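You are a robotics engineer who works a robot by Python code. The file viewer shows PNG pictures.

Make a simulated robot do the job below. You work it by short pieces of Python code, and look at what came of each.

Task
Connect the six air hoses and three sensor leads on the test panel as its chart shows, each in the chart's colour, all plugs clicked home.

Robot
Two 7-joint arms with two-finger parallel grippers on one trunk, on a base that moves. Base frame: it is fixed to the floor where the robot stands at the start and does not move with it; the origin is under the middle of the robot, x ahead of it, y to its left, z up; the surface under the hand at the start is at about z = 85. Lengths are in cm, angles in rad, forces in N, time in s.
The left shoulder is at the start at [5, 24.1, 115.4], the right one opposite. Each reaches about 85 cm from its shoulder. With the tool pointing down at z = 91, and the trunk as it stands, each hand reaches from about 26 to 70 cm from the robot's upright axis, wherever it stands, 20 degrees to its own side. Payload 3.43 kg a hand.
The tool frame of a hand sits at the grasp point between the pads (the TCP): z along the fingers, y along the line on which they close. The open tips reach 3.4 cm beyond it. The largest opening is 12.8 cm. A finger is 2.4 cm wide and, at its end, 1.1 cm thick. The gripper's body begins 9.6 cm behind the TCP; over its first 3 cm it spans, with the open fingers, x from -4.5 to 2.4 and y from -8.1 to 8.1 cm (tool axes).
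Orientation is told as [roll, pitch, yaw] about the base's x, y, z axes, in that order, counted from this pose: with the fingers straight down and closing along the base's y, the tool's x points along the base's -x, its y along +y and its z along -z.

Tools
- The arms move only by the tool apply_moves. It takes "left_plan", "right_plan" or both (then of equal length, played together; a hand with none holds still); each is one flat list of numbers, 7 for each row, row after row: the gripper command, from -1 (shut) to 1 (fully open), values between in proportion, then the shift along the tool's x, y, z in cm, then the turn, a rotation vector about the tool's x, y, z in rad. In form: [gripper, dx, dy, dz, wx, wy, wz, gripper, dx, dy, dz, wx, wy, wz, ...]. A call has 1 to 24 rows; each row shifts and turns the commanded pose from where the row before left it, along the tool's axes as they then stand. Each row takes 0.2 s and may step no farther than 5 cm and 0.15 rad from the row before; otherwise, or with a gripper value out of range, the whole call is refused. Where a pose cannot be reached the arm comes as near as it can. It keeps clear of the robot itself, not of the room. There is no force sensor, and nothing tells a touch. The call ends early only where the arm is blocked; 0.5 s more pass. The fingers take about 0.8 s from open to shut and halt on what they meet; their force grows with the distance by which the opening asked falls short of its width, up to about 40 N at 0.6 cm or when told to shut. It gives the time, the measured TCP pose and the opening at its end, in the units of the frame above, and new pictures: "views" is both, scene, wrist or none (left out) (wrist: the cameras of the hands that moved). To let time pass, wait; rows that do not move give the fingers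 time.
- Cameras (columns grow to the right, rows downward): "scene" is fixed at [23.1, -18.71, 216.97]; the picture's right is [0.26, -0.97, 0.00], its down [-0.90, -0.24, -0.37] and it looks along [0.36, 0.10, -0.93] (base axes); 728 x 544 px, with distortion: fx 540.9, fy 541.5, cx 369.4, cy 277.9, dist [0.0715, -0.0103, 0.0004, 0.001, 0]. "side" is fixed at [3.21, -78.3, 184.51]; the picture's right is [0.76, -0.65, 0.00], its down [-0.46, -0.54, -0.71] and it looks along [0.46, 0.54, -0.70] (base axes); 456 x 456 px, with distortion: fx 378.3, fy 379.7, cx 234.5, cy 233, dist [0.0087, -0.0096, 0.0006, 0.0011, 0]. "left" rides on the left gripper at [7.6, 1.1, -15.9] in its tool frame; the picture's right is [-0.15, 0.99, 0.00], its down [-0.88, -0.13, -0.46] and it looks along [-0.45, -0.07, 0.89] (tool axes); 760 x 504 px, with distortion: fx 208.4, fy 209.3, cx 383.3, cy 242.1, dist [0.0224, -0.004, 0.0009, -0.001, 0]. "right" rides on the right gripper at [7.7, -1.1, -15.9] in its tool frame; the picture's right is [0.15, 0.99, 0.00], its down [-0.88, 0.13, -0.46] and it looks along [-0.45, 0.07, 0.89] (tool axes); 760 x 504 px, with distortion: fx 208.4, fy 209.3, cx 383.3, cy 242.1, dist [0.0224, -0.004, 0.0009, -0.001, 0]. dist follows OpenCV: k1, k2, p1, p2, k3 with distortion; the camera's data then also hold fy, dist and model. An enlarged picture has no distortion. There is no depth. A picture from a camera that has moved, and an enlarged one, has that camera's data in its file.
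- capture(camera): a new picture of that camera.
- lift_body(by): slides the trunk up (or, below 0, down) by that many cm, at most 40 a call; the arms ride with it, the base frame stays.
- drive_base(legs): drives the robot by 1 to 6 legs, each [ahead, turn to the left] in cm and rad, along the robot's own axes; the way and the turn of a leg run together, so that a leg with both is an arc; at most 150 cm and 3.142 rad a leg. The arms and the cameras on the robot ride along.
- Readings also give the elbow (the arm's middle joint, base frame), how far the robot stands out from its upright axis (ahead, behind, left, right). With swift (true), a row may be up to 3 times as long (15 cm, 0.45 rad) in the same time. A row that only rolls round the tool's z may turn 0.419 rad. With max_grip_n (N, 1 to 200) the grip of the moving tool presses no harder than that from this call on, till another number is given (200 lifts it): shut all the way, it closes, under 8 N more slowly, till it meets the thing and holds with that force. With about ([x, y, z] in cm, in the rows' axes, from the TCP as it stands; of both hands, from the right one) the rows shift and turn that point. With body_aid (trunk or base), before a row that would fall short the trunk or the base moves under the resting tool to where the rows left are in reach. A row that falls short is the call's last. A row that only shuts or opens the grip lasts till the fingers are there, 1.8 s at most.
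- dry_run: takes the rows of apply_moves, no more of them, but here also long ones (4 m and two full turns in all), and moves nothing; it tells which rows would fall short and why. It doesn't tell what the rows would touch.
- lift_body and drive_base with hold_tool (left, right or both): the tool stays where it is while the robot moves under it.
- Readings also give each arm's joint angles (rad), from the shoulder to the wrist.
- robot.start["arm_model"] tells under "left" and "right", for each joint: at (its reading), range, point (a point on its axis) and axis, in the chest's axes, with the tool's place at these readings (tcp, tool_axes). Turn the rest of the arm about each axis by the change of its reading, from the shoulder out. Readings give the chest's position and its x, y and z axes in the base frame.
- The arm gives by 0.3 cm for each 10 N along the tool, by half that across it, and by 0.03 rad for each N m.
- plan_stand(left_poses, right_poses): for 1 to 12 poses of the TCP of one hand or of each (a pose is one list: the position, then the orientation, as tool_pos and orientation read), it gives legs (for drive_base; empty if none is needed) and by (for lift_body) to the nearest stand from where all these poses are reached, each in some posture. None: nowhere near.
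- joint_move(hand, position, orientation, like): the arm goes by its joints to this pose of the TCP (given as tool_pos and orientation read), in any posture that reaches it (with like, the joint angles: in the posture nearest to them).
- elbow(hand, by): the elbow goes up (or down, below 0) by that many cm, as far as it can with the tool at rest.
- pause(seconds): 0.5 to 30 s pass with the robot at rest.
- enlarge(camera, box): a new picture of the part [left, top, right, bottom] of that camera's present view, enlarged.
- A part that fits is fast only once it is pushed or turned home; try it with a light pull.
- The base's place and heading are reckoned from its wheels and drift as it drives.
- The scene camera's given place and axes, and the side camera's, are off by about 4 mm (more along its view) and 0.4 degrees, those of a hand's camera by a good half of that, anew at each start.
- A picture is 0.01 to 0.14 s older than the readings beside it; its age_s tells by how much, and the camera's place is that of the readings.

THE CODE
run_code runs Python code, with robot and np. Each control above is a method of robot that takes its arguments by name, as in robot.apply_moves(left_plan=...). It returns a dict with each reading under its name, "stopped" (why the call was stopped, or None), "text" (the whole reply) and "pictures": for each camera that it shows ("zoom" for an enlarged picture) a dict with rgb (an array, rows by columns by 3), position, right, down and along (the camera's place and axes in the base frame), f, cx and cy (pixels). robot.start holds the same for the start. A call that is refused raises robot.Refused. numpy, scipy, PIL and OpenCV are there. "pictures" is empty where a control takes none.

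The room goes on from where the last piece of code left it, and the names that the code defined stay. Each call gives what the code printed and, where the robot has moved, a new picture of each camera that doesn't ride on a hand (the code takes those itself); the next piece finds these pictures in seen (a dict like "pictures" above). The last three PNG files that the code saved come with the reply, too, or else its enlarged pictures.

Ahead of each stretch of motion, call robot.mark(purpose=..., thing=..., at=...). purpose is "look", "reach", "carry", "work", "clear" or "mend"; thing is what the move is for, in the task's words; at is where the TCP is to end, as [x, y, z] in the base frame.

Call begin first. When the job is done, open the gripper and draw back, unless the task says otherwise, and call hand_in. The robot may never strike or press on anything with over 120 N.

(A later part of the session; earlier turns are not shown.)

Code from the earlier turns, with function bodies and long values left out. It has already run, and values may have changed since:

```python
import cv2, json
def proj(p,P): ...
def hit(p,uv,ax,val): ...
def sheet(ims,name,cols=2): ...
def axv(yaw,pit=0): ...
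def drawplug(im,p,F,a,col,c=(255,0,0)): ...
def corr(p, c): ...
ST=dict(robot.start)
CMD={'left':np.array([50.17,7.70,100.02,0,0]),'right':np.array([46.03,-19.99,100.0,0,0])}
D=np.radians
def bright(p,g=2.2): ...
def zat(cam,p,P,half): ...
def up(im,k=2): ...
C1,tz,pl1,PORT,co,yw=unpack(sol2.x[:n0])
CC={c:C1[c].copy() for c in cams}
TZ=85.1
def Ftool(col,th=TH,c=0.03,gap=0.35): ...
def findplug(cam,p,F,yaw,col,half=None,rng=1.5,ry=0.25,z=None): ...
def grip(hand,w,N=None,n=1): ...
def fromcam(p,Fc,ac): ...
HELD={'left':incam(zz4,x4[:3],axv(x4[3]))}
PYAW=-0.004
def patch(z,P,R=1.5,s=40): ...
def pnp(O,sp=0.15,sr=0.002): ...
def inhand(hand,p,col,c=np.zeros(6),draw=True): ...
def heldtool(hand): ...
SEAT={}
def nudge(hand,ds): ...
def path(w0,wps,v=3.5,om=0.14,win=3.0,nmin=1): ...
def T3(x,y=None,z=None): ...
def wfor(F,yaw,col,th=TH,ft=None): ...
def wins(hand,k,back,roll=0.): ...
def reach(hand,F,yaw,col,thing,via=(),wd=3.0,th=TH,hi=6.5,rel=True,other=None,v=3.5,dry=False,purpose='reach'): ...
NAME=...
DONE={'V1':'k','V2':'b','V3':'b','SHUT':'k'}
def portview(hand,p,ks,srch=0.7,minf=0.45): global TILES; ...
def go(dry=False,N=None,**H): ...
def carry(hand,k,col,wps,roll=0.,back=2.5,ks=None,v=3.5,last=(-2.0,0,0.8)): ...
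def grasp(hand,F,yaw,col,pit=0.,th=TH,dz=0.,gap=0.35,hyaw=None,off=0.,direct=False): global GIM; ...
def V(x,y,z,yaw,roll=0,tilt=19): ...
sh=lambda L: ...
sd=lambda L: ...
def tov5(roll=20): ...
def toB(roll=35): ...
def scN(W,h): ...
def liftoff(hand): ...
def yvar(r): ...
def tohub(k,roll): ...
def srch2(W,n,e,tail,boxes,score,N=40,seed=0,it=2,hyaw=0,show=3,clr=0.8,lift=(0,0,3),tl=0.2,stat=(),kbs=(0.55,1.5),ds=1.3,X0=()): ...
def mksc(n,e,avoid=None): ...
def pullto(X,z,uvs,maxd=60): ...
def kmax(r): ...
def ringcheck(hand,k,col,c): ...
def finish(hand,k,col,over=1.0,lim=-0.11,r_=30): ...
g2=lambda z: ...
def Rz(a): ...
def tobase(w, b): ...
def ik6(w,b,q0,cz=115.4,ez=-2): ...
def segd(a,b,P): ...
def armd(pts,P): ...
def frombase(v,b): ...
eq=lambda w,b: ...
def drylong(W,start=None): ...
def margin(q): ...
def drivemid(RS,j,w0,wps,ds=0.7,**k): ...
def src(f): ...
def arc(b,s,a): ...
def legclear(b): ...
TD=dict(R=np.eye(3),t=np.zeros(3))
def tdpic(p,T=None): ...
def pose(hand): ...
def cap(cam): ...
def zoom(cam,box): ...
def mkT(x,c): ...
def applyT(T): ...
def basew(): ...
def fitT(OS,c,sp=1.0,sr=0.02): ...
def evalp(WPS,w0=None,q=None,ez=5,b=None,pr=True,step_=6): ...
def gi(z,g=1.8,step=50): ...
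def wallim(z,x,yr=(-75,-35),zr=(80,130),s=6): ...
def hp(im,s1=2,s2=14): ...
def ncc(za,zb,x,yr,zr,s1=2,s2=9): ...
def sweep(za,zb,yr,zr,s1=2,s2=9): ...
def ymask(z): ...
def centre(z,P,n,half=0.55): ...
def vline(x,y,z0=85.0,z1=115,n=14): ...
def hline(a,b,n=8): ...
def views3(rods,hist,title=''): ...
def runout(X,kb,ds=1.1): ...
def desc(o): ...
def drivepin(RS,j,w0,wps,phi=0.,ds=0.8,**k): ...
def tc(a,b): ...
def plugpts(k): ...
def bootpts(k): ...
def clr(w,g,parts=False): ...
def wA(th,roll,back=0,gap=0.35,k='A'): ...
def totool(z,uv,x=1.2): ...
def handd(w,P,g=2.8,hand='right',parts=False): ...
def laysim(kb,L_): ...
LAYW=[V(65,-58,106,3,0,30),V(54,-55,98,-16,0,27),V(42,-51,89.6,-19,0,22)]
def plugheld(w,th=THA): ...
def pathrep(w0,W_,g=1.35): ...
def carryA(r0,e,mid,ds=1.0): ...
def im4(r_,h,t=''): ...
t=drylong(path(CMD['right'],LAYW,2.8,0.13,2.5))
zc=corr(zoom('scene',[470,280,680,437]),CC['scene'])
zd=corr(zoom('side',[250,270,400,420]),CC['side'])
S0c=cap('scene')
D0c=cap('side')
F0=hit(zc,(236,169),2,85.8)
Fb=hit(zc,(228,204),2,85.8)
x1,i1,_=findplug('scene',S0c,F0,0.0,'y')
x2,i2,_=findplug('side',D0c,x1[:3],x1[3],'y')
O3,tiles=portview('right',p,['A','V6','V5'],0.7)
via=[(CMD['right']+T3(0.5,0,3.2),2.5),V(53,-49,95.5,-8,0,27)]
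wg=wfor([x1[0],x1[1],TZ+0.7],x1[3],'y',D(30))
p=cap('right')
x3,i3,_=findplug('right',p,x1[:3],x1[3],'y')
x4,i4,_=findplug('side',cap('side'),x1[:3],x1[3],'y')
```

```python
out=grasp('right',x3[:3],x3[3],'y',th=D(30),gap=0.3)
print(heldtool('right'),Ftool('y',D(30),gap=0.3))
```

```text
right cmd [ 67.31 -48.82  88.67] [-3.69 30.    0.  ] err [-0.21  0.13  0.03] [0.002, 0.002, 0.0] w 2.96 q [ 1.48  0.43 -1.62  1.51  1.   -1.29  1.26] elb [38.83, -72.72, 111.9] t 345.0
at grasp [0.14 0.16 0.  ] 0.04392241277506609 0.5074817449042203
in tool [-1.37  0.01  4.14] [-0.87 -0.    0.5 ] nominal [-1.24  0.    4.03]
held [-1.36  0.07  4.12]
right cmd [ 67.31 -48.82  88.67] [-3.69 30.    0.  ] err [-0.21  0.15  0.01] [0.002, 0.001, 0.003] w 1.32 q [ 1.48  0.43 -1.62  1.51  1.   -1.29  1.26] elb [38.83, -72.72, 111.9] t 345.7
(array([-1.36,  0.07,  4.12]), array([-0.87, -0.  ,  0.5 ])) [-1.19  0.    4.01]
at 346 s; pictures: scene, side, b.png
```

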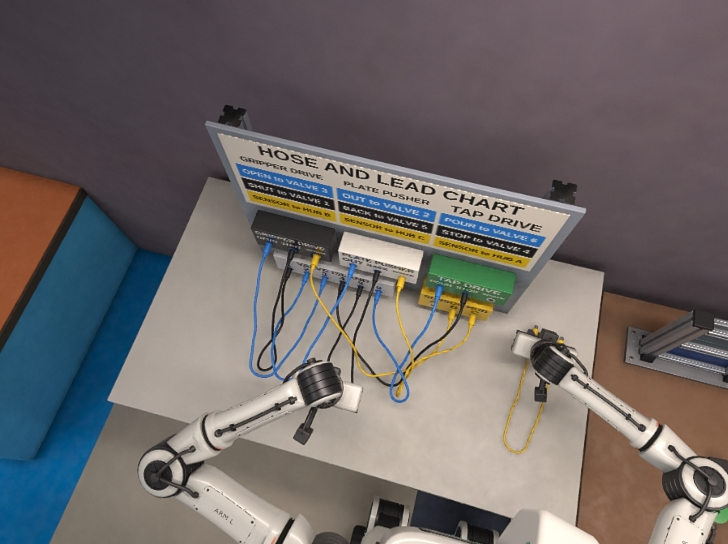

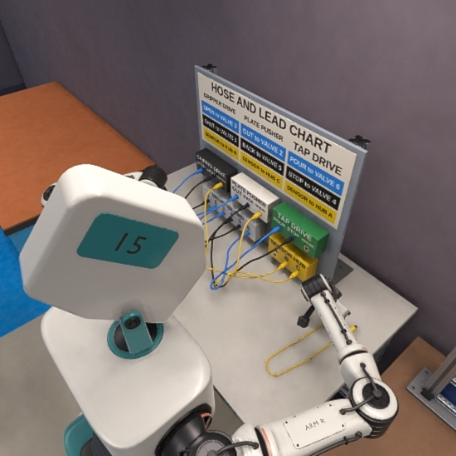

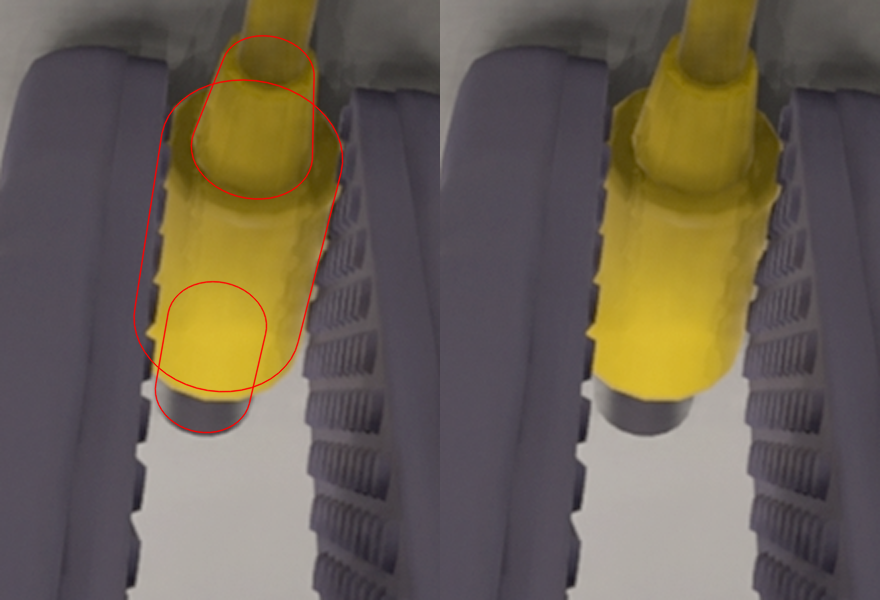

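```python
nudge('right',0.04)
RA=D(49); pre=wins('right','A',2.18,RA)
WA=[CMD['right']+T3(-0.5,0,3),V(62.5,-45.5,94.5,-1,20,30),wins('right','A',2.18,D(43))+T3(-1,-11,4.6)]
full=WA+[pre+T3(-0.6,-3.2,2.4),(pre,1.5)]
print(pathrep(CMD['right'],[w[0] if isinstance(w,tuple) else w for w in full]).min(0).round(1))
for back in (2.18,1.2,0.5,0,-0.3): d=clr(wins('right','A',back,RA),1.32); print(back,{k:round(float(v),1) for k,v in d.items()})
d=clr(wins('right','A',0.05,RA),2.0); print('open',{k:round(float(v),1) for k,v in d.items()})
b0=basew(); q=np.array(ST['right_joint angles'])
for w in path(CMD['right'],full+[wins('right','A',-1,RA)],5,0.2,1):
    q,e,pts=ik6(w,b0,q,cz=114.8,ez=-3); print(w[:3].round(1),np.degrees(w[3:]).round(0),round(e,2),round(margin(q),2),pts[3].round(0),q.round(2))
print(drylong(path(CMD['right'],full+[wins('right','A',-1.2,RA)],3.5,0.148,2.2)))
```

```text
[0.5 0.2 0.9 2.8 1.6]
2.18 {'Bp': 1.3, 'B': 0.2, 'Cp': 4.6, 'C': 1.6, 'STOPp': 3.8, 'STOP': 0.9, 'POURp': 6.4, 'POUR': 4.9, 'panel': 2.8, 'tab': 8.1}
1.2 {'Bp': 0.7, 'B': 0.3, 'Cp': 4.1, 'C': 2.2, 'STOPp': 3.1, 'STOP': 0.4, 'POURp': 5.8, 'POUR': 4.5, 'panel': 1.9, 'tab': 8.1}
0.5 {'Bp': 0.5, 'B': 0.4, 'Cp': 3.9, 'C': 2.6, 'STOPp': 2.4, 'STOP': 0.1, 'POURp': 5.4, 'POUR': 4.2, 'panel': 1.2, 'tab': 8.1}
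0 {'Bp': 0.4, 'B': 0.4, 'Cp': 3.7, 'C': 2.8, 'STOPp': 1.9, 'STOP': -0.2, 'POURp': 5.2, 'POUR': 3.9, 'panel': 0.7, 'tab': 8.1}
-0.3 {'Bp': 0.3, 'B': 0.4, 'Cp': 3.7, 'C': 3.0, 'STOPp': 1.6, 'STOP': -0.3, 'POURp': 5.0, 'POUR': 3.8, 'panel': 0.4, 'tab': 8.1}
open {'Bp': 0.1, 'B': 0.1, 'Cp': 3.4, 'C': 2.5, 'STOPp': 2.0, 'STOP': -0.2, 'POURp': 5.2, 'POUR': 4.0, 'panel': 0.7, 'tab': 8.1}
[ 66.8 -48.7  90.7] [-4. 30.  1.] 0.0 0.66 [ 40. -74. 112.] [ 1.47  0.44 -1.54  1.53  0.99 -1.35  1.24]
[ 64.9 -47.3  92.9] [-2. 30.  9.] 0.0 0.7 [ 39. -77. 112.] [ 1.46  0.52 -1.47  1.66  1.03 -1.3   1.29]
[ 62.8 -45.2  94.5] [-1. 30. 20.] 0.0 0.73 [ 38. -79. 112.] [ 1.45  0.6  -1.45  1.78  1.08 -1.17  1.37]
[ 62.  -41.2  96.1] [-1. 30. 30.] 0.0 0.71 [ 38. -79. 112.] [ 1.45  0.59 -1.45  1.8   1.09 -1.03  1.47]
[ 61.6 -36.7  97.7] [-0. 30. 40.] 0.0 0.71 [ 38. -78. 112.] [ 1.45  0.56 -1.47  1.8   1.08 -0.87  1.59]
[ 61.6 -32.3  97.2] [-0. 30. 46.] 0.0 0.77 [ 40. -75. 112.] [ 1.46  0.47 -1.54  1.74  1.   -0.75  1.73]
[ 61.8 -28.3  95.9] [-0. 30. 49.] 0.0 0.77 [ 41. -72. 112.] [ 1.47  0.36 -1.62  1.66  0.91 -0.66  1.86]
[ 62.  -26.7  94.9] [-0. 30. 49.] 0.0 0.72 [ 41. -71. 112.] [ 1.48  0.31 -1.65  1.61  0.88 -0.63  1.91]
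[ 62.3 -25.6  94.1] [-0. 30. 49.] 0.0 0.68 [ 41. -69. 112.] [ 1.48  0.27 -1.68  1.57  0.86 -0.6   1.94]
[ 63.6 -24.8  93.5] [-0. 30. 49.] 0.0 0.63 [ 42. -68. 112.] [ 1.48  0.23 -1.7   1.49  0.9  -0.56  1.9 ]
[ 65.6 -24.7  93.4] [-0. 30. 49.] 0.0 0.6 [ 42. -67. 112.] [ 1.48  0.2  -1.7   1.39  1.   -0.52  1.79]
every row is in reach
at 346 s; pictures: scene, side
```

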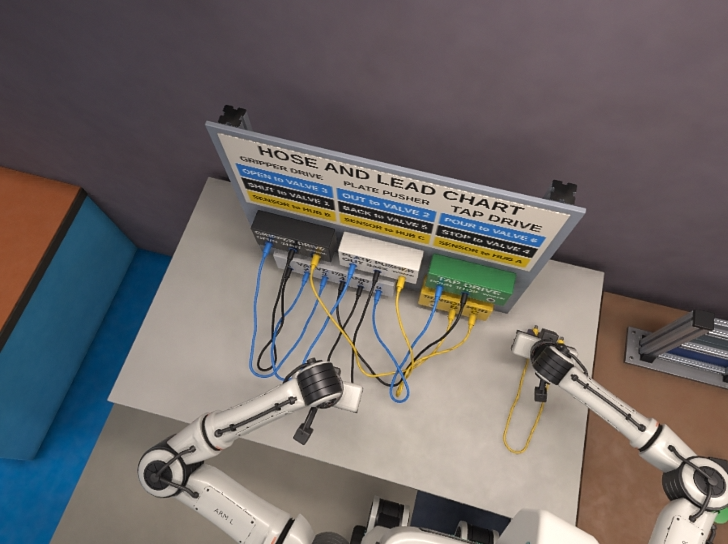

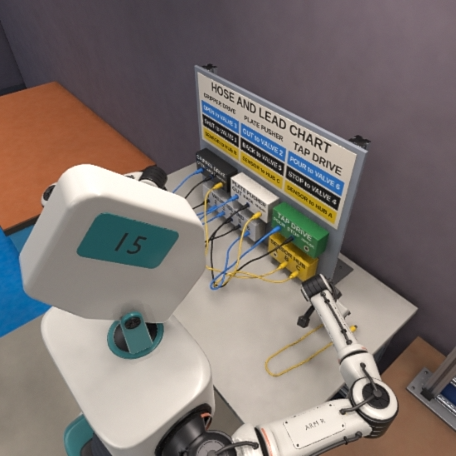

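```python
RA=D(48)
F=carry('right','A','y',WA,roll=RA,last=(-0.6,-3.2,2.5),v=3.2,ks=['A','B','V6','V5','V4','PS','POUR','BACK','V3'])
sheet([cv2.resize(t,(300,300)) for t in TILES],'b.png',5)
```

```text
rows 15 every row is in reach
right cmd [ 62.42 -24.66  93.45] [-0.23 29.84 48.  ] err [-0.26 -0.02  0.02] [-0.0, -0.002, 0.002] w 1.31 q [ 1.22  0.23 -1.38  1.54  0.79 -0.79  1.69] elb [38.73, -66.29, 104.89] t 349.2
used {'A': 0.61, 'V6': 0.67, 'V4': 0.46, 'BACK': 0.53} c [0.25 0.02 0.39] [-0.04 -0.    0.01]
plug-port (pnp) [-2.19  0.4  -0.02] axis [ 1. -0.  0.] (stated) [-2.51  0.06 -0.09]
{'A': [-0.03, -0.0], 'V6': [0.01, 0.0], 'V4': [0.05, -0.01], 'BACK': [-0.0, -0.0]}
at 349 s; pictures: scene, side, a.png, c.png, b.png
```

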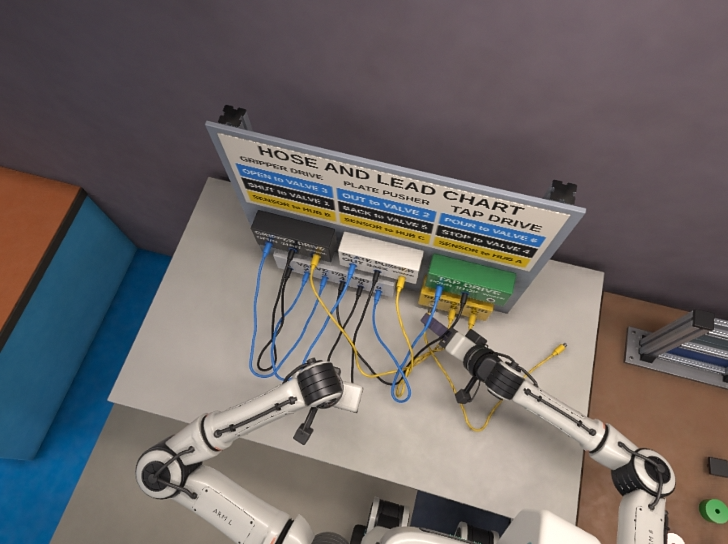

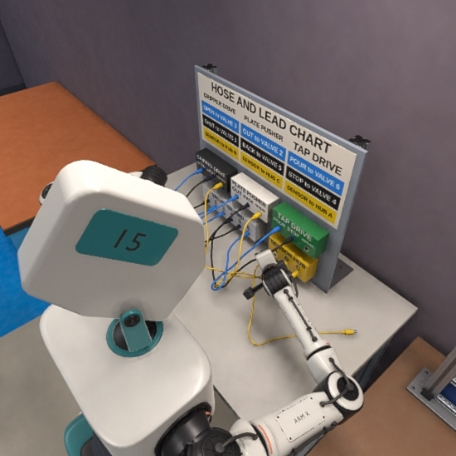

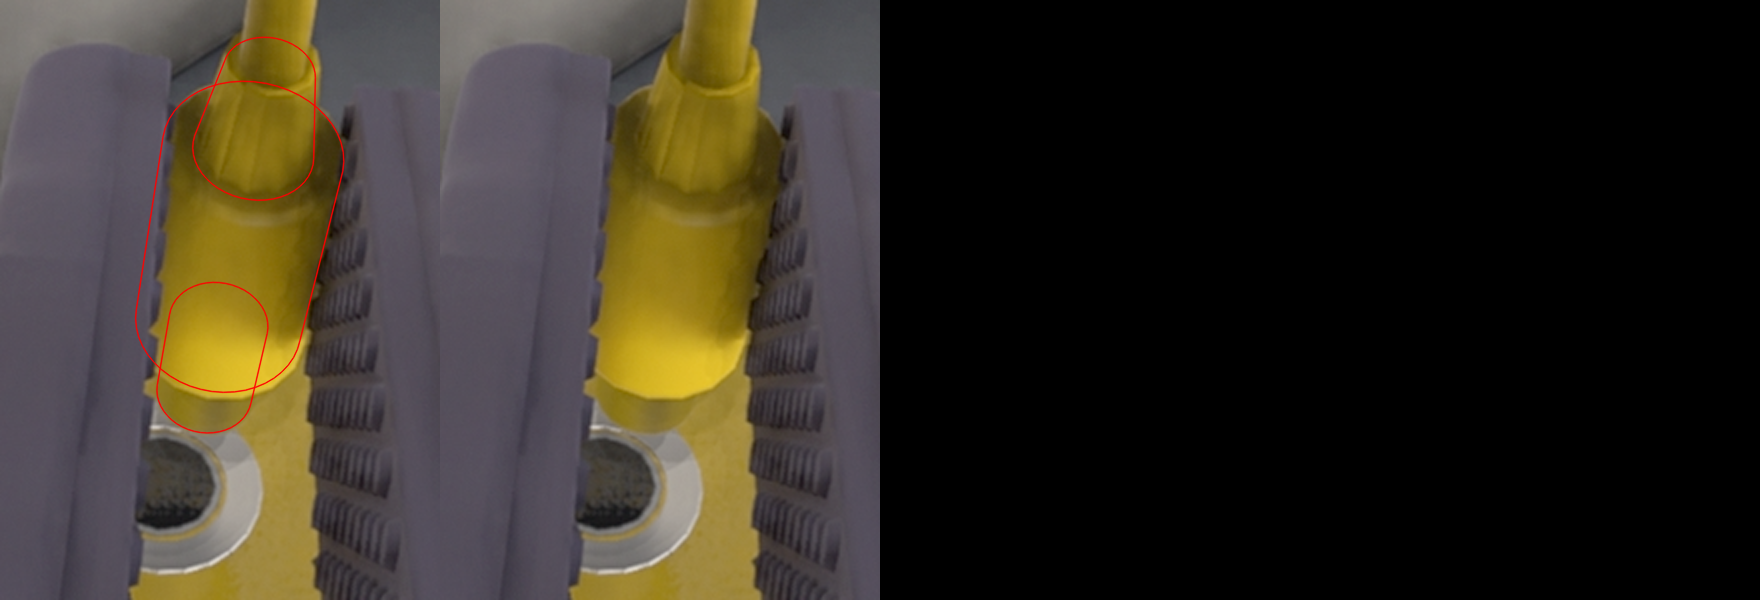

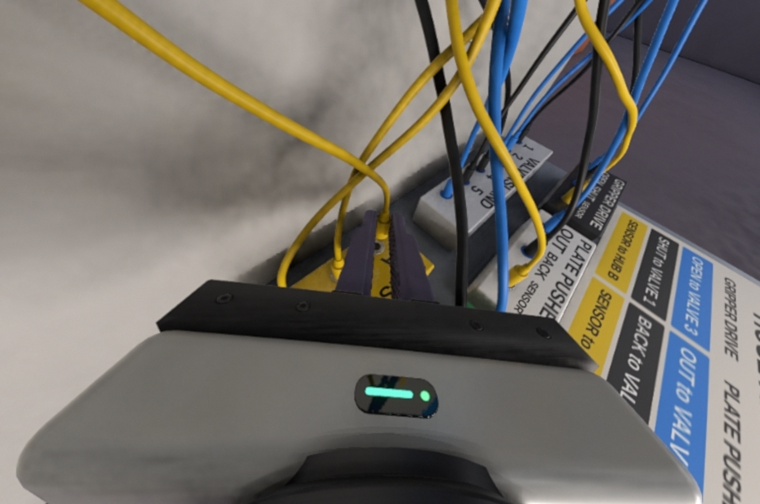

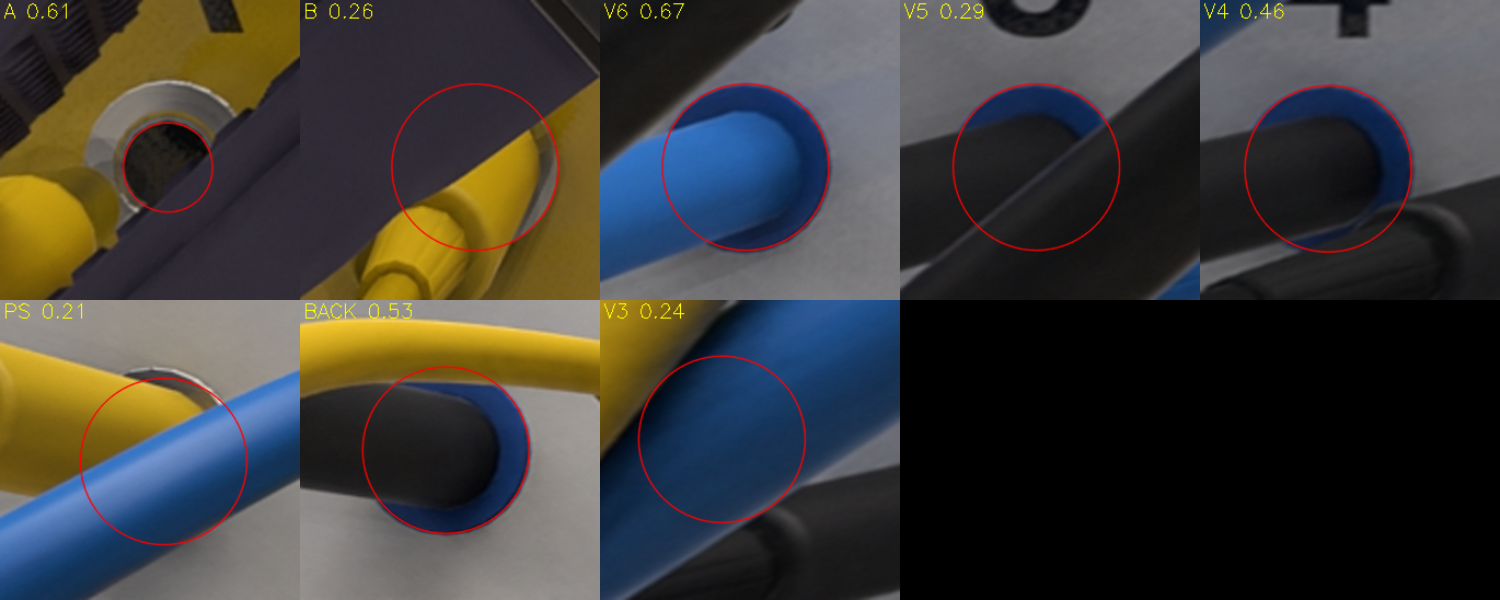

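```python
p=cap('right'); O,tiles=portview('right',p,['A','V6','V4','BACK'],0.5); c=pnp(O); pc=corr(p,c); F,a=fromcam(pc,*HELD['right']); print(F-PORT['A'])
im1=ringcheck('right','A','y',c)
z=corr(zat('right',p,PORT['A'],63),c); pt=patch(z,PORT['A'],1.5,100); pt=np.clip(pt*1.6,0,255).astype(np.uint8).copy(); c0=(pt.shape[0]-1)/2
for r_ in (0.51,0.92): cv2.circle(pt,(int(c0*16),int(c0*16)),int(r_*100*16),(255,0,0),1,cv2.LINE_AA,4)
S=cap('scene'); zs=zat('scene',S,PORT['A']-[2,0,0],61); ims=drawplug(bright(zs,1.6),zs,F,a,'y'); u,v=proj(zs,F)
crop_=lambda im:cv2.resize(cv2.getRectSubPix(im,(200,200),(float(u),float(v))),(600,600),interpolation=cv2.INTER_CUBIC)
sheet([im1,up(pt,2),crop_(ims),crop_(bright(zs,1.6))],'a.png',2)
```

```text
[-2.19  0.4  -0.02]
at 349 s; pictures: a.png
```

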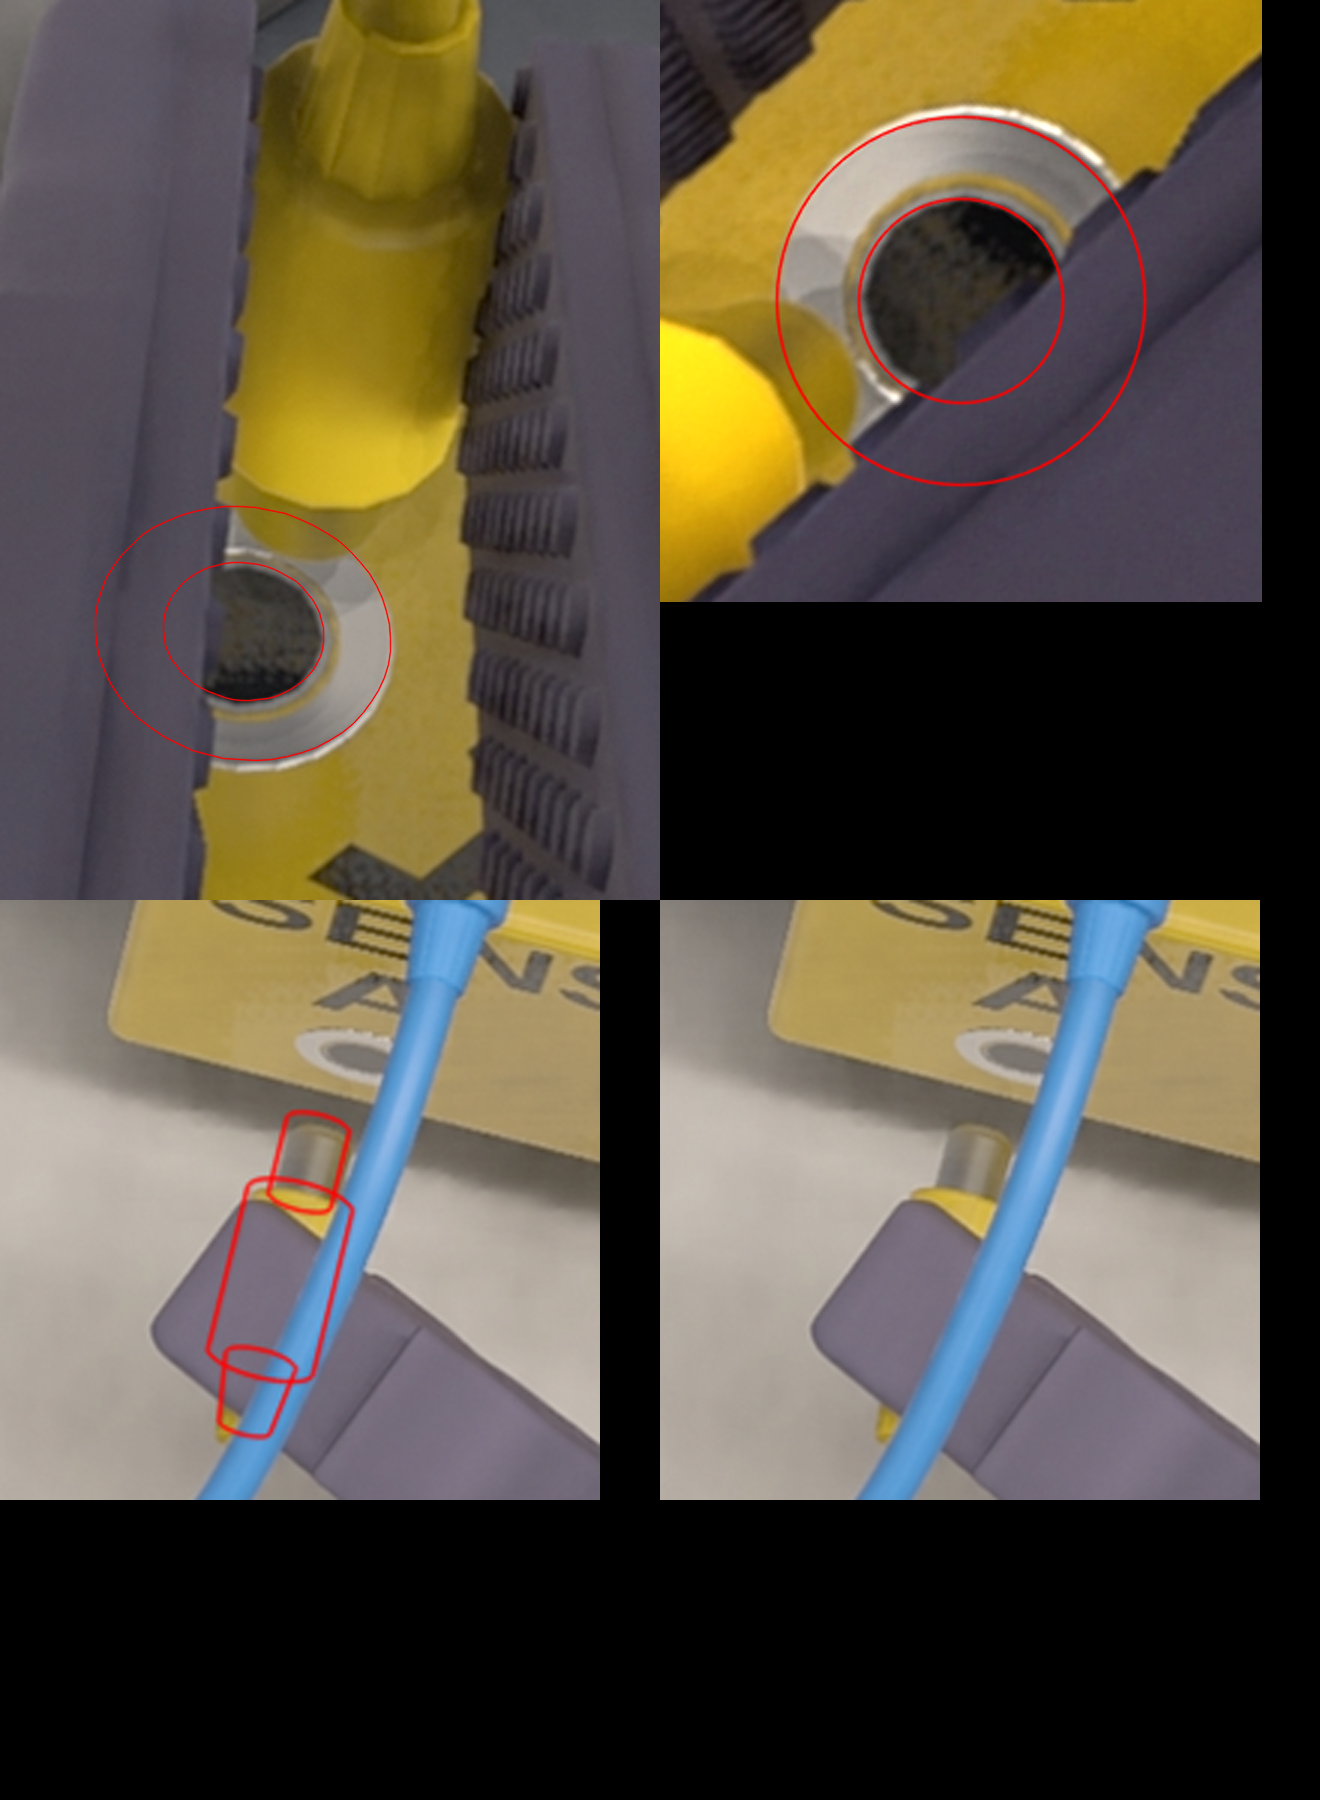

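```python
d=np.array([2.38,-0.35,0.02]); n=axv(PYAW); dep=d@n; lat=d-dep*n; w0=CMD['right'].copy(); seat=w0+T3(d); SEAT['right']=seat
robot.mark(purpose='work',thing='push plug home in '+NAME['A'],at=seat[:3].tolist())
r=go(right=dict(wps=[w0+T3(lat+(dep-1.1-0.45)*n),seat-T3(0.5*n)],v=0.7,win=1.5))
def lookA(k='A',ks=('V6','V5','V4','BACK','B','PS')):
    p=cap('right'); O,_=portview('right',p,list(ks),0.5); c=pnp(O); F,a=fromcam(corr(p,c),*HELD['right']); F0,_=fromcam(p,*HELD['right']); print(list(O),'pnp',F-PORT[k],'stated',F0-PORT[k])
    S=cap('scene'); zs=zat('scene',S,PORT[k]-[1.5,0,0],61); u,v=proj(zs,PORT[k]-[1.2,0,0]); ims=drawplug(bright(zs,1.6),zs,PORT[k],axv(PYAW),'y')
    cr=lambda im:cv2.resize(cv2.getRectSubPix(im,(150,150),(float(u),float(v))),(450,450),interpolation=cv2.INTER_CUBIC)
    sheet([ringcheck('right',k,'y',c),inhand('right',p,'y',c)[0],np.vstack([cr(ims),cr(bright(zs,1.6))])],'a.png',3); return F
F=lookA()
```

```text
right cmd [ 64.3  -25.01  93.47] [-0.23 29.84 48.  ] err [-0.41  0.12 -0.01] [0.001, -0.001, 0.004] w 1.32 q [ 1.25  0.22 -1.4   1.47  0.86 -0.74  1.63] elb [39.16, -66.5, 105.97] t 350.7
['V6'] pnp [-0.69 -0.24  0.06] stated [-0.64 -0.29  0.05]
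at 351 s; pictures: scene, side, a.png
```

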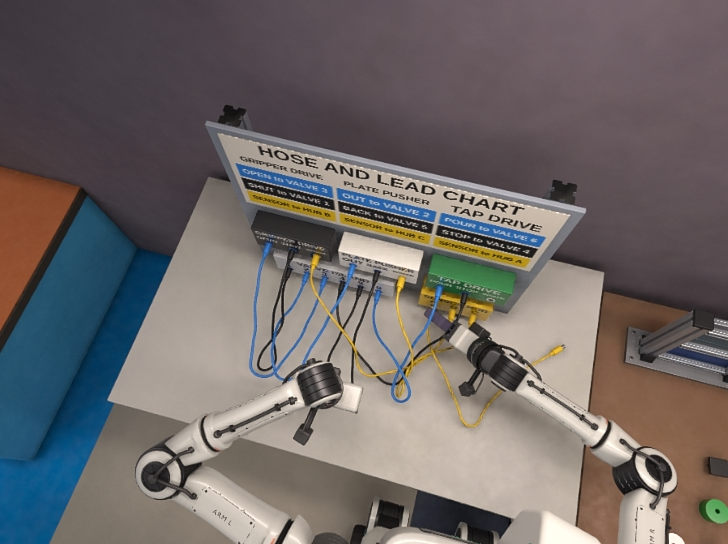

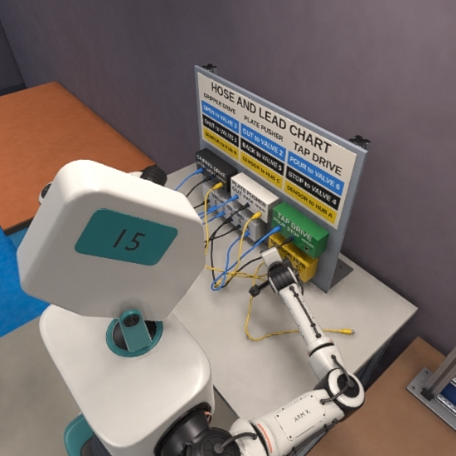

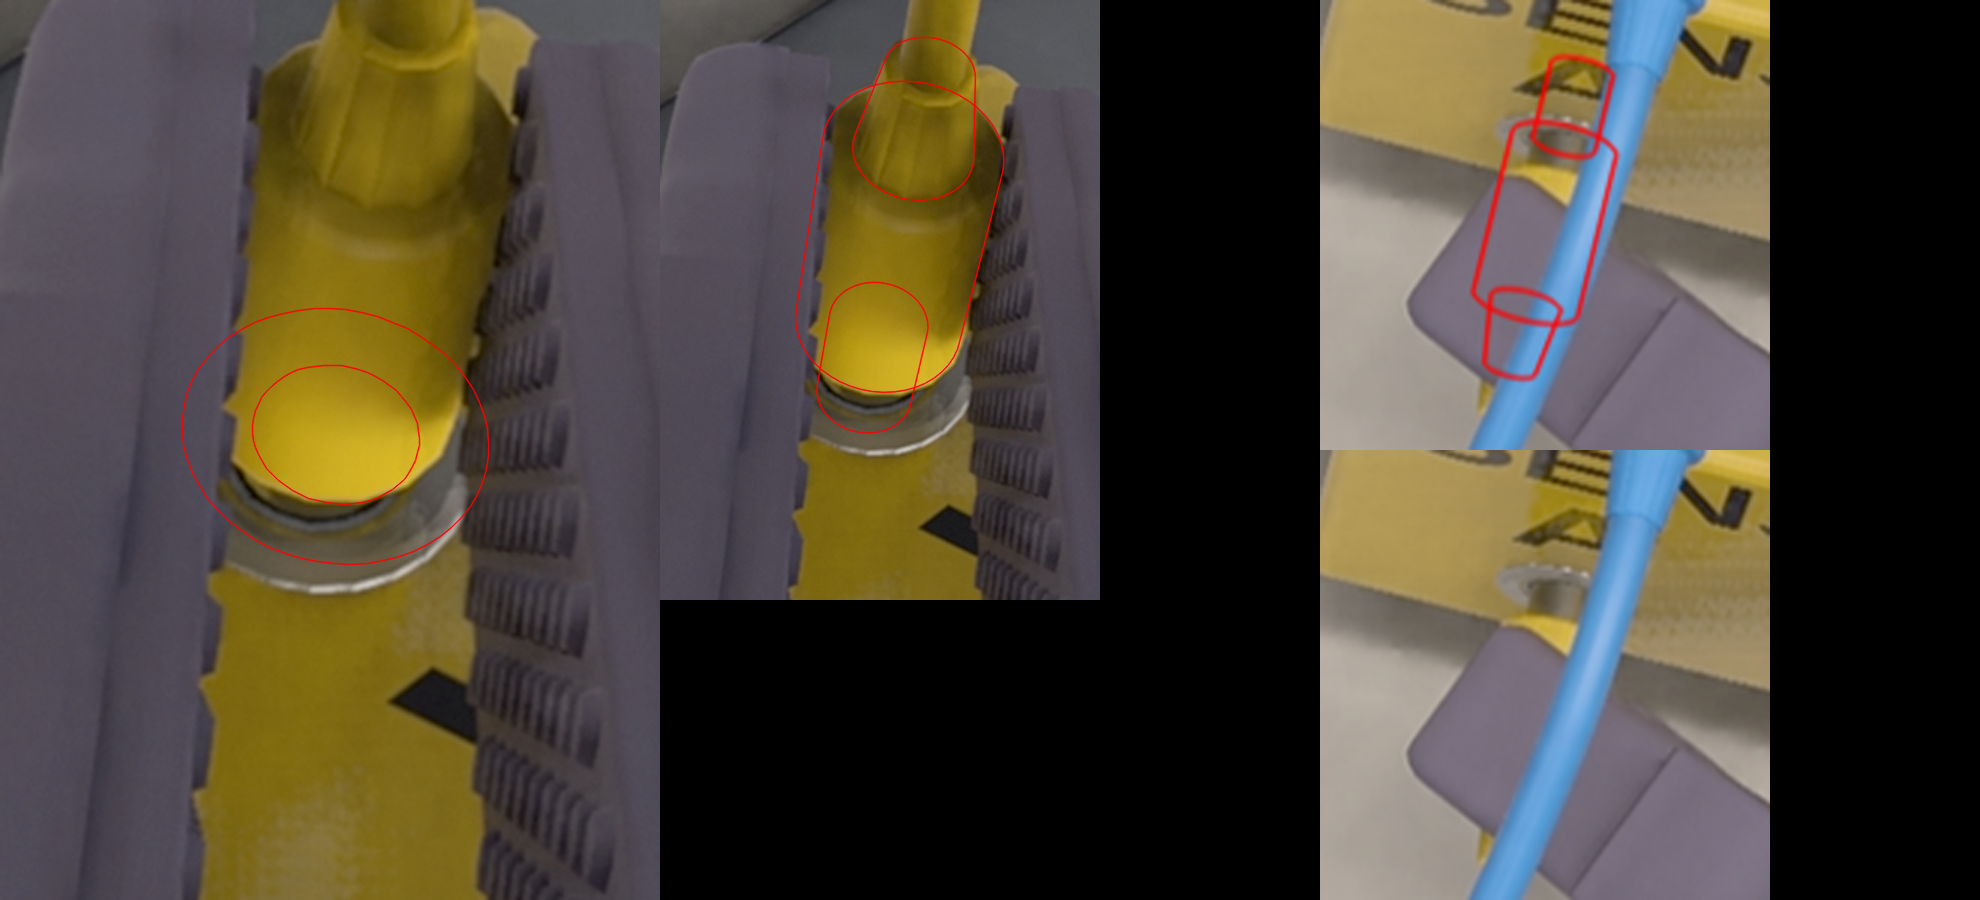

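```python
r=go(right=dict(wps=[seat+T3(1.0*n)],v=0.5,win=1.2))
F=lookA()
```

```text
right cmd [ 65.8  -25.02  93.47] [-0.23 29.84 48.  ] err [-1.25  0.27 -0.05] [-0.001, 0.009, 0.012] w 1.32 q [ 1.26  0.21 -1.4   1.42  0.92 -0.73  1.57] elb [39.4, -66.0, 106.21] t 351.8
['V6', 'V5'] pnp [ 0.01 -0.18  0.02] stated [-0.12 -0.15 -0.09]
at 352 s; pictures: scene, side, a.png
```

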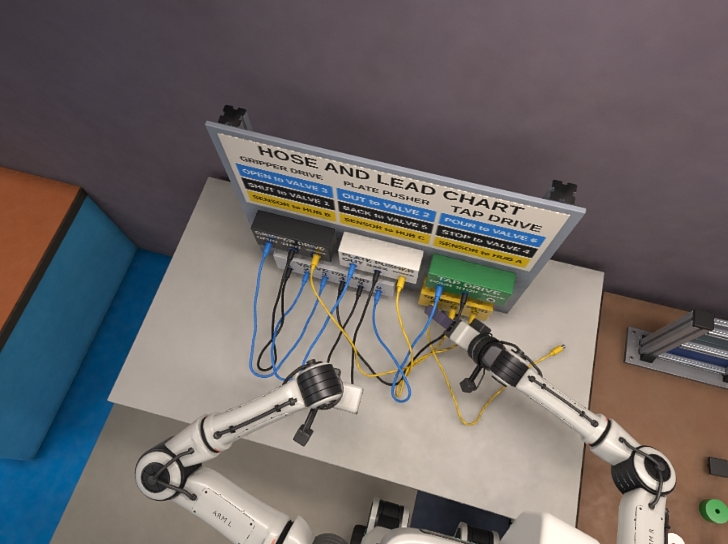

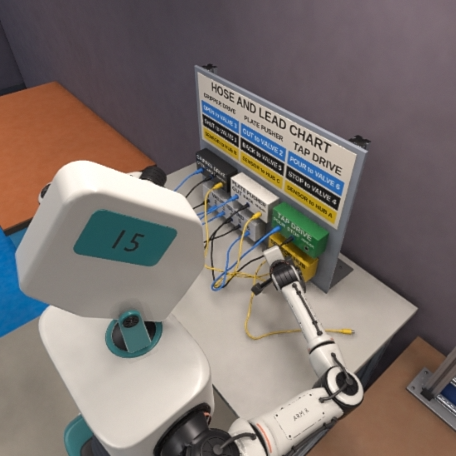

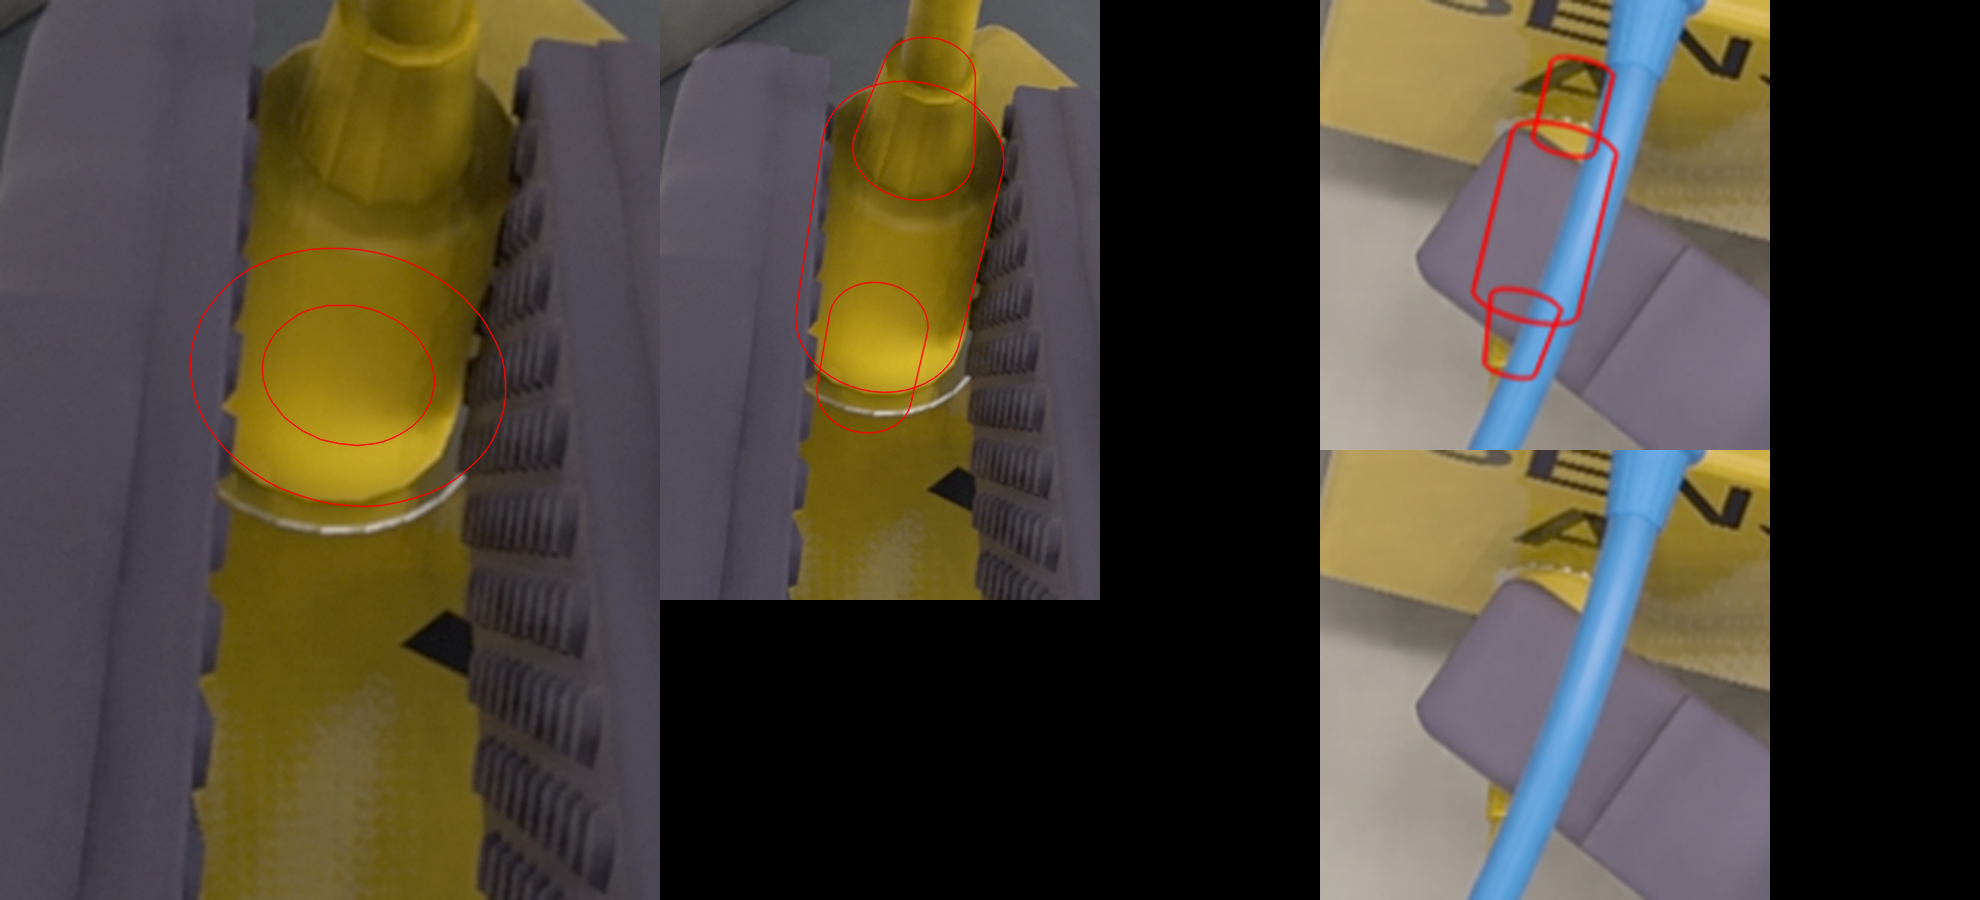

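```python
w=seat-T3(0.32*n); robot.mark(purpose='work',thing='light pull on the plug in '+NAME['A'],at=w[:3].tolist())
r=go(right=dict(wps=[w],v=0.55,win=1))
F=lookA()
```

```text
right cmd [ 64.48 -25.01  93.47] [-0.23 29.84 48.  ] err [ 0.02  0.29 -0.1 ] [0.002, -0.004, -0.0] w 1.32 q [ 1.24  0.21 -1.39  1.45  0.86 -0.73  1.61] elb [39.12, -66.26, 105.93] t 352.8
['V6', 'V5'] pnp [ 0.06 -0.13  0.  ] stated [ 0.01 -0.14 -0.05]
at 353 s; pictures: scene, side, a.png
```

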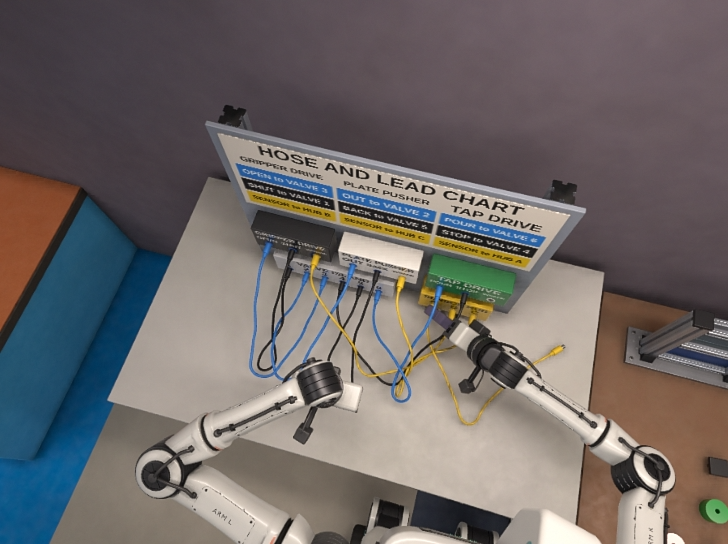

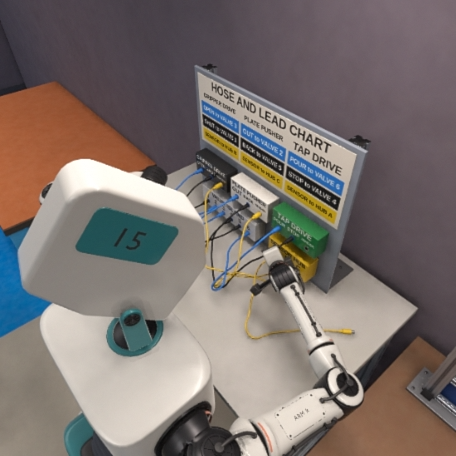

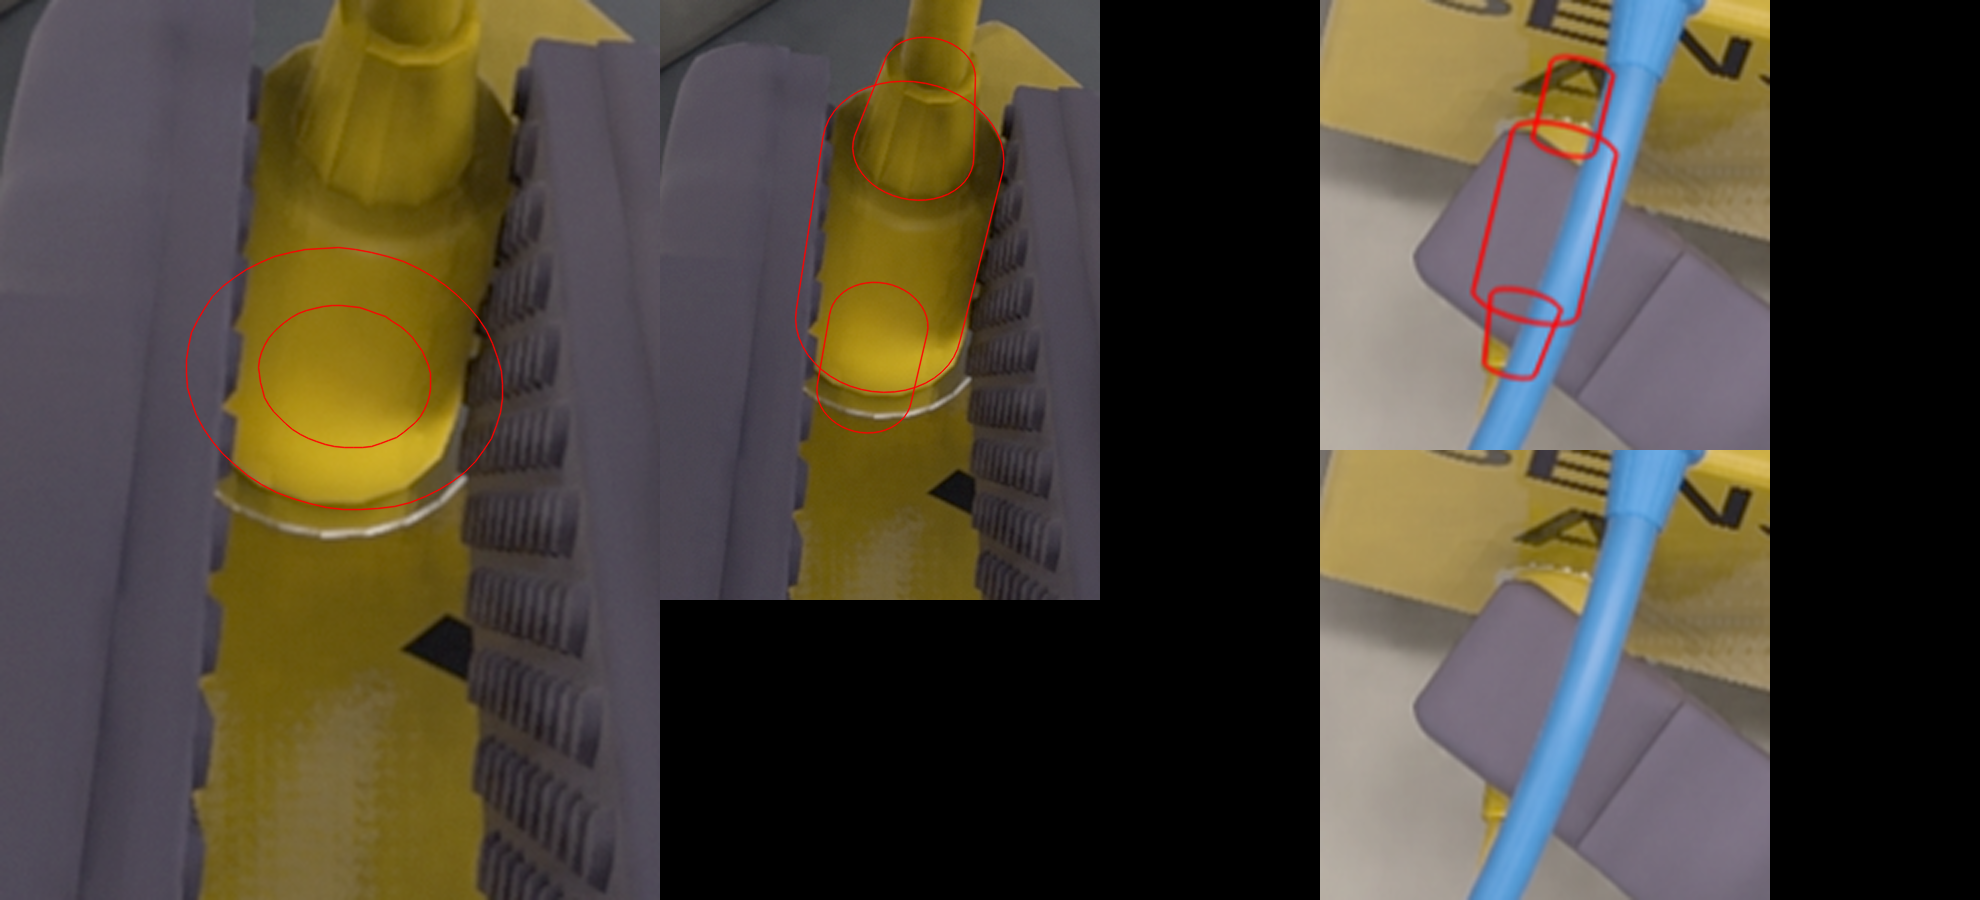

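```python
DONE['A']='y'; S0c=cap('scene'); D0c=cap('side')
Fg=hit(S0c,(561,348),2,85.8); print(Fg)
x1,i1,_=findplug('scene',S0c,Fg,D(-48),'y',ry=0.4); x2,i2,_=findplug('side',D0c,x1[:3],x1[3],'y')
zc=corr(zoom('scene',[400,295,580,430]),CC['scene']); zd=corr(zoom('side',[230,235,365,370]),CC['side'])
sheet([i1,i2,gi(zc,1.4),gi(zd,1.4)],'a.png',2)
```

```text
[ 67.3  -55.29  85.8 ]
scene plug [ 67.32 -55.23  85.8 ] -44.4 res 0.11
side plug [ 67.32 -55.22  85.8 ] -44.0 res 0.19
at 353 s; pictures: a.png
```

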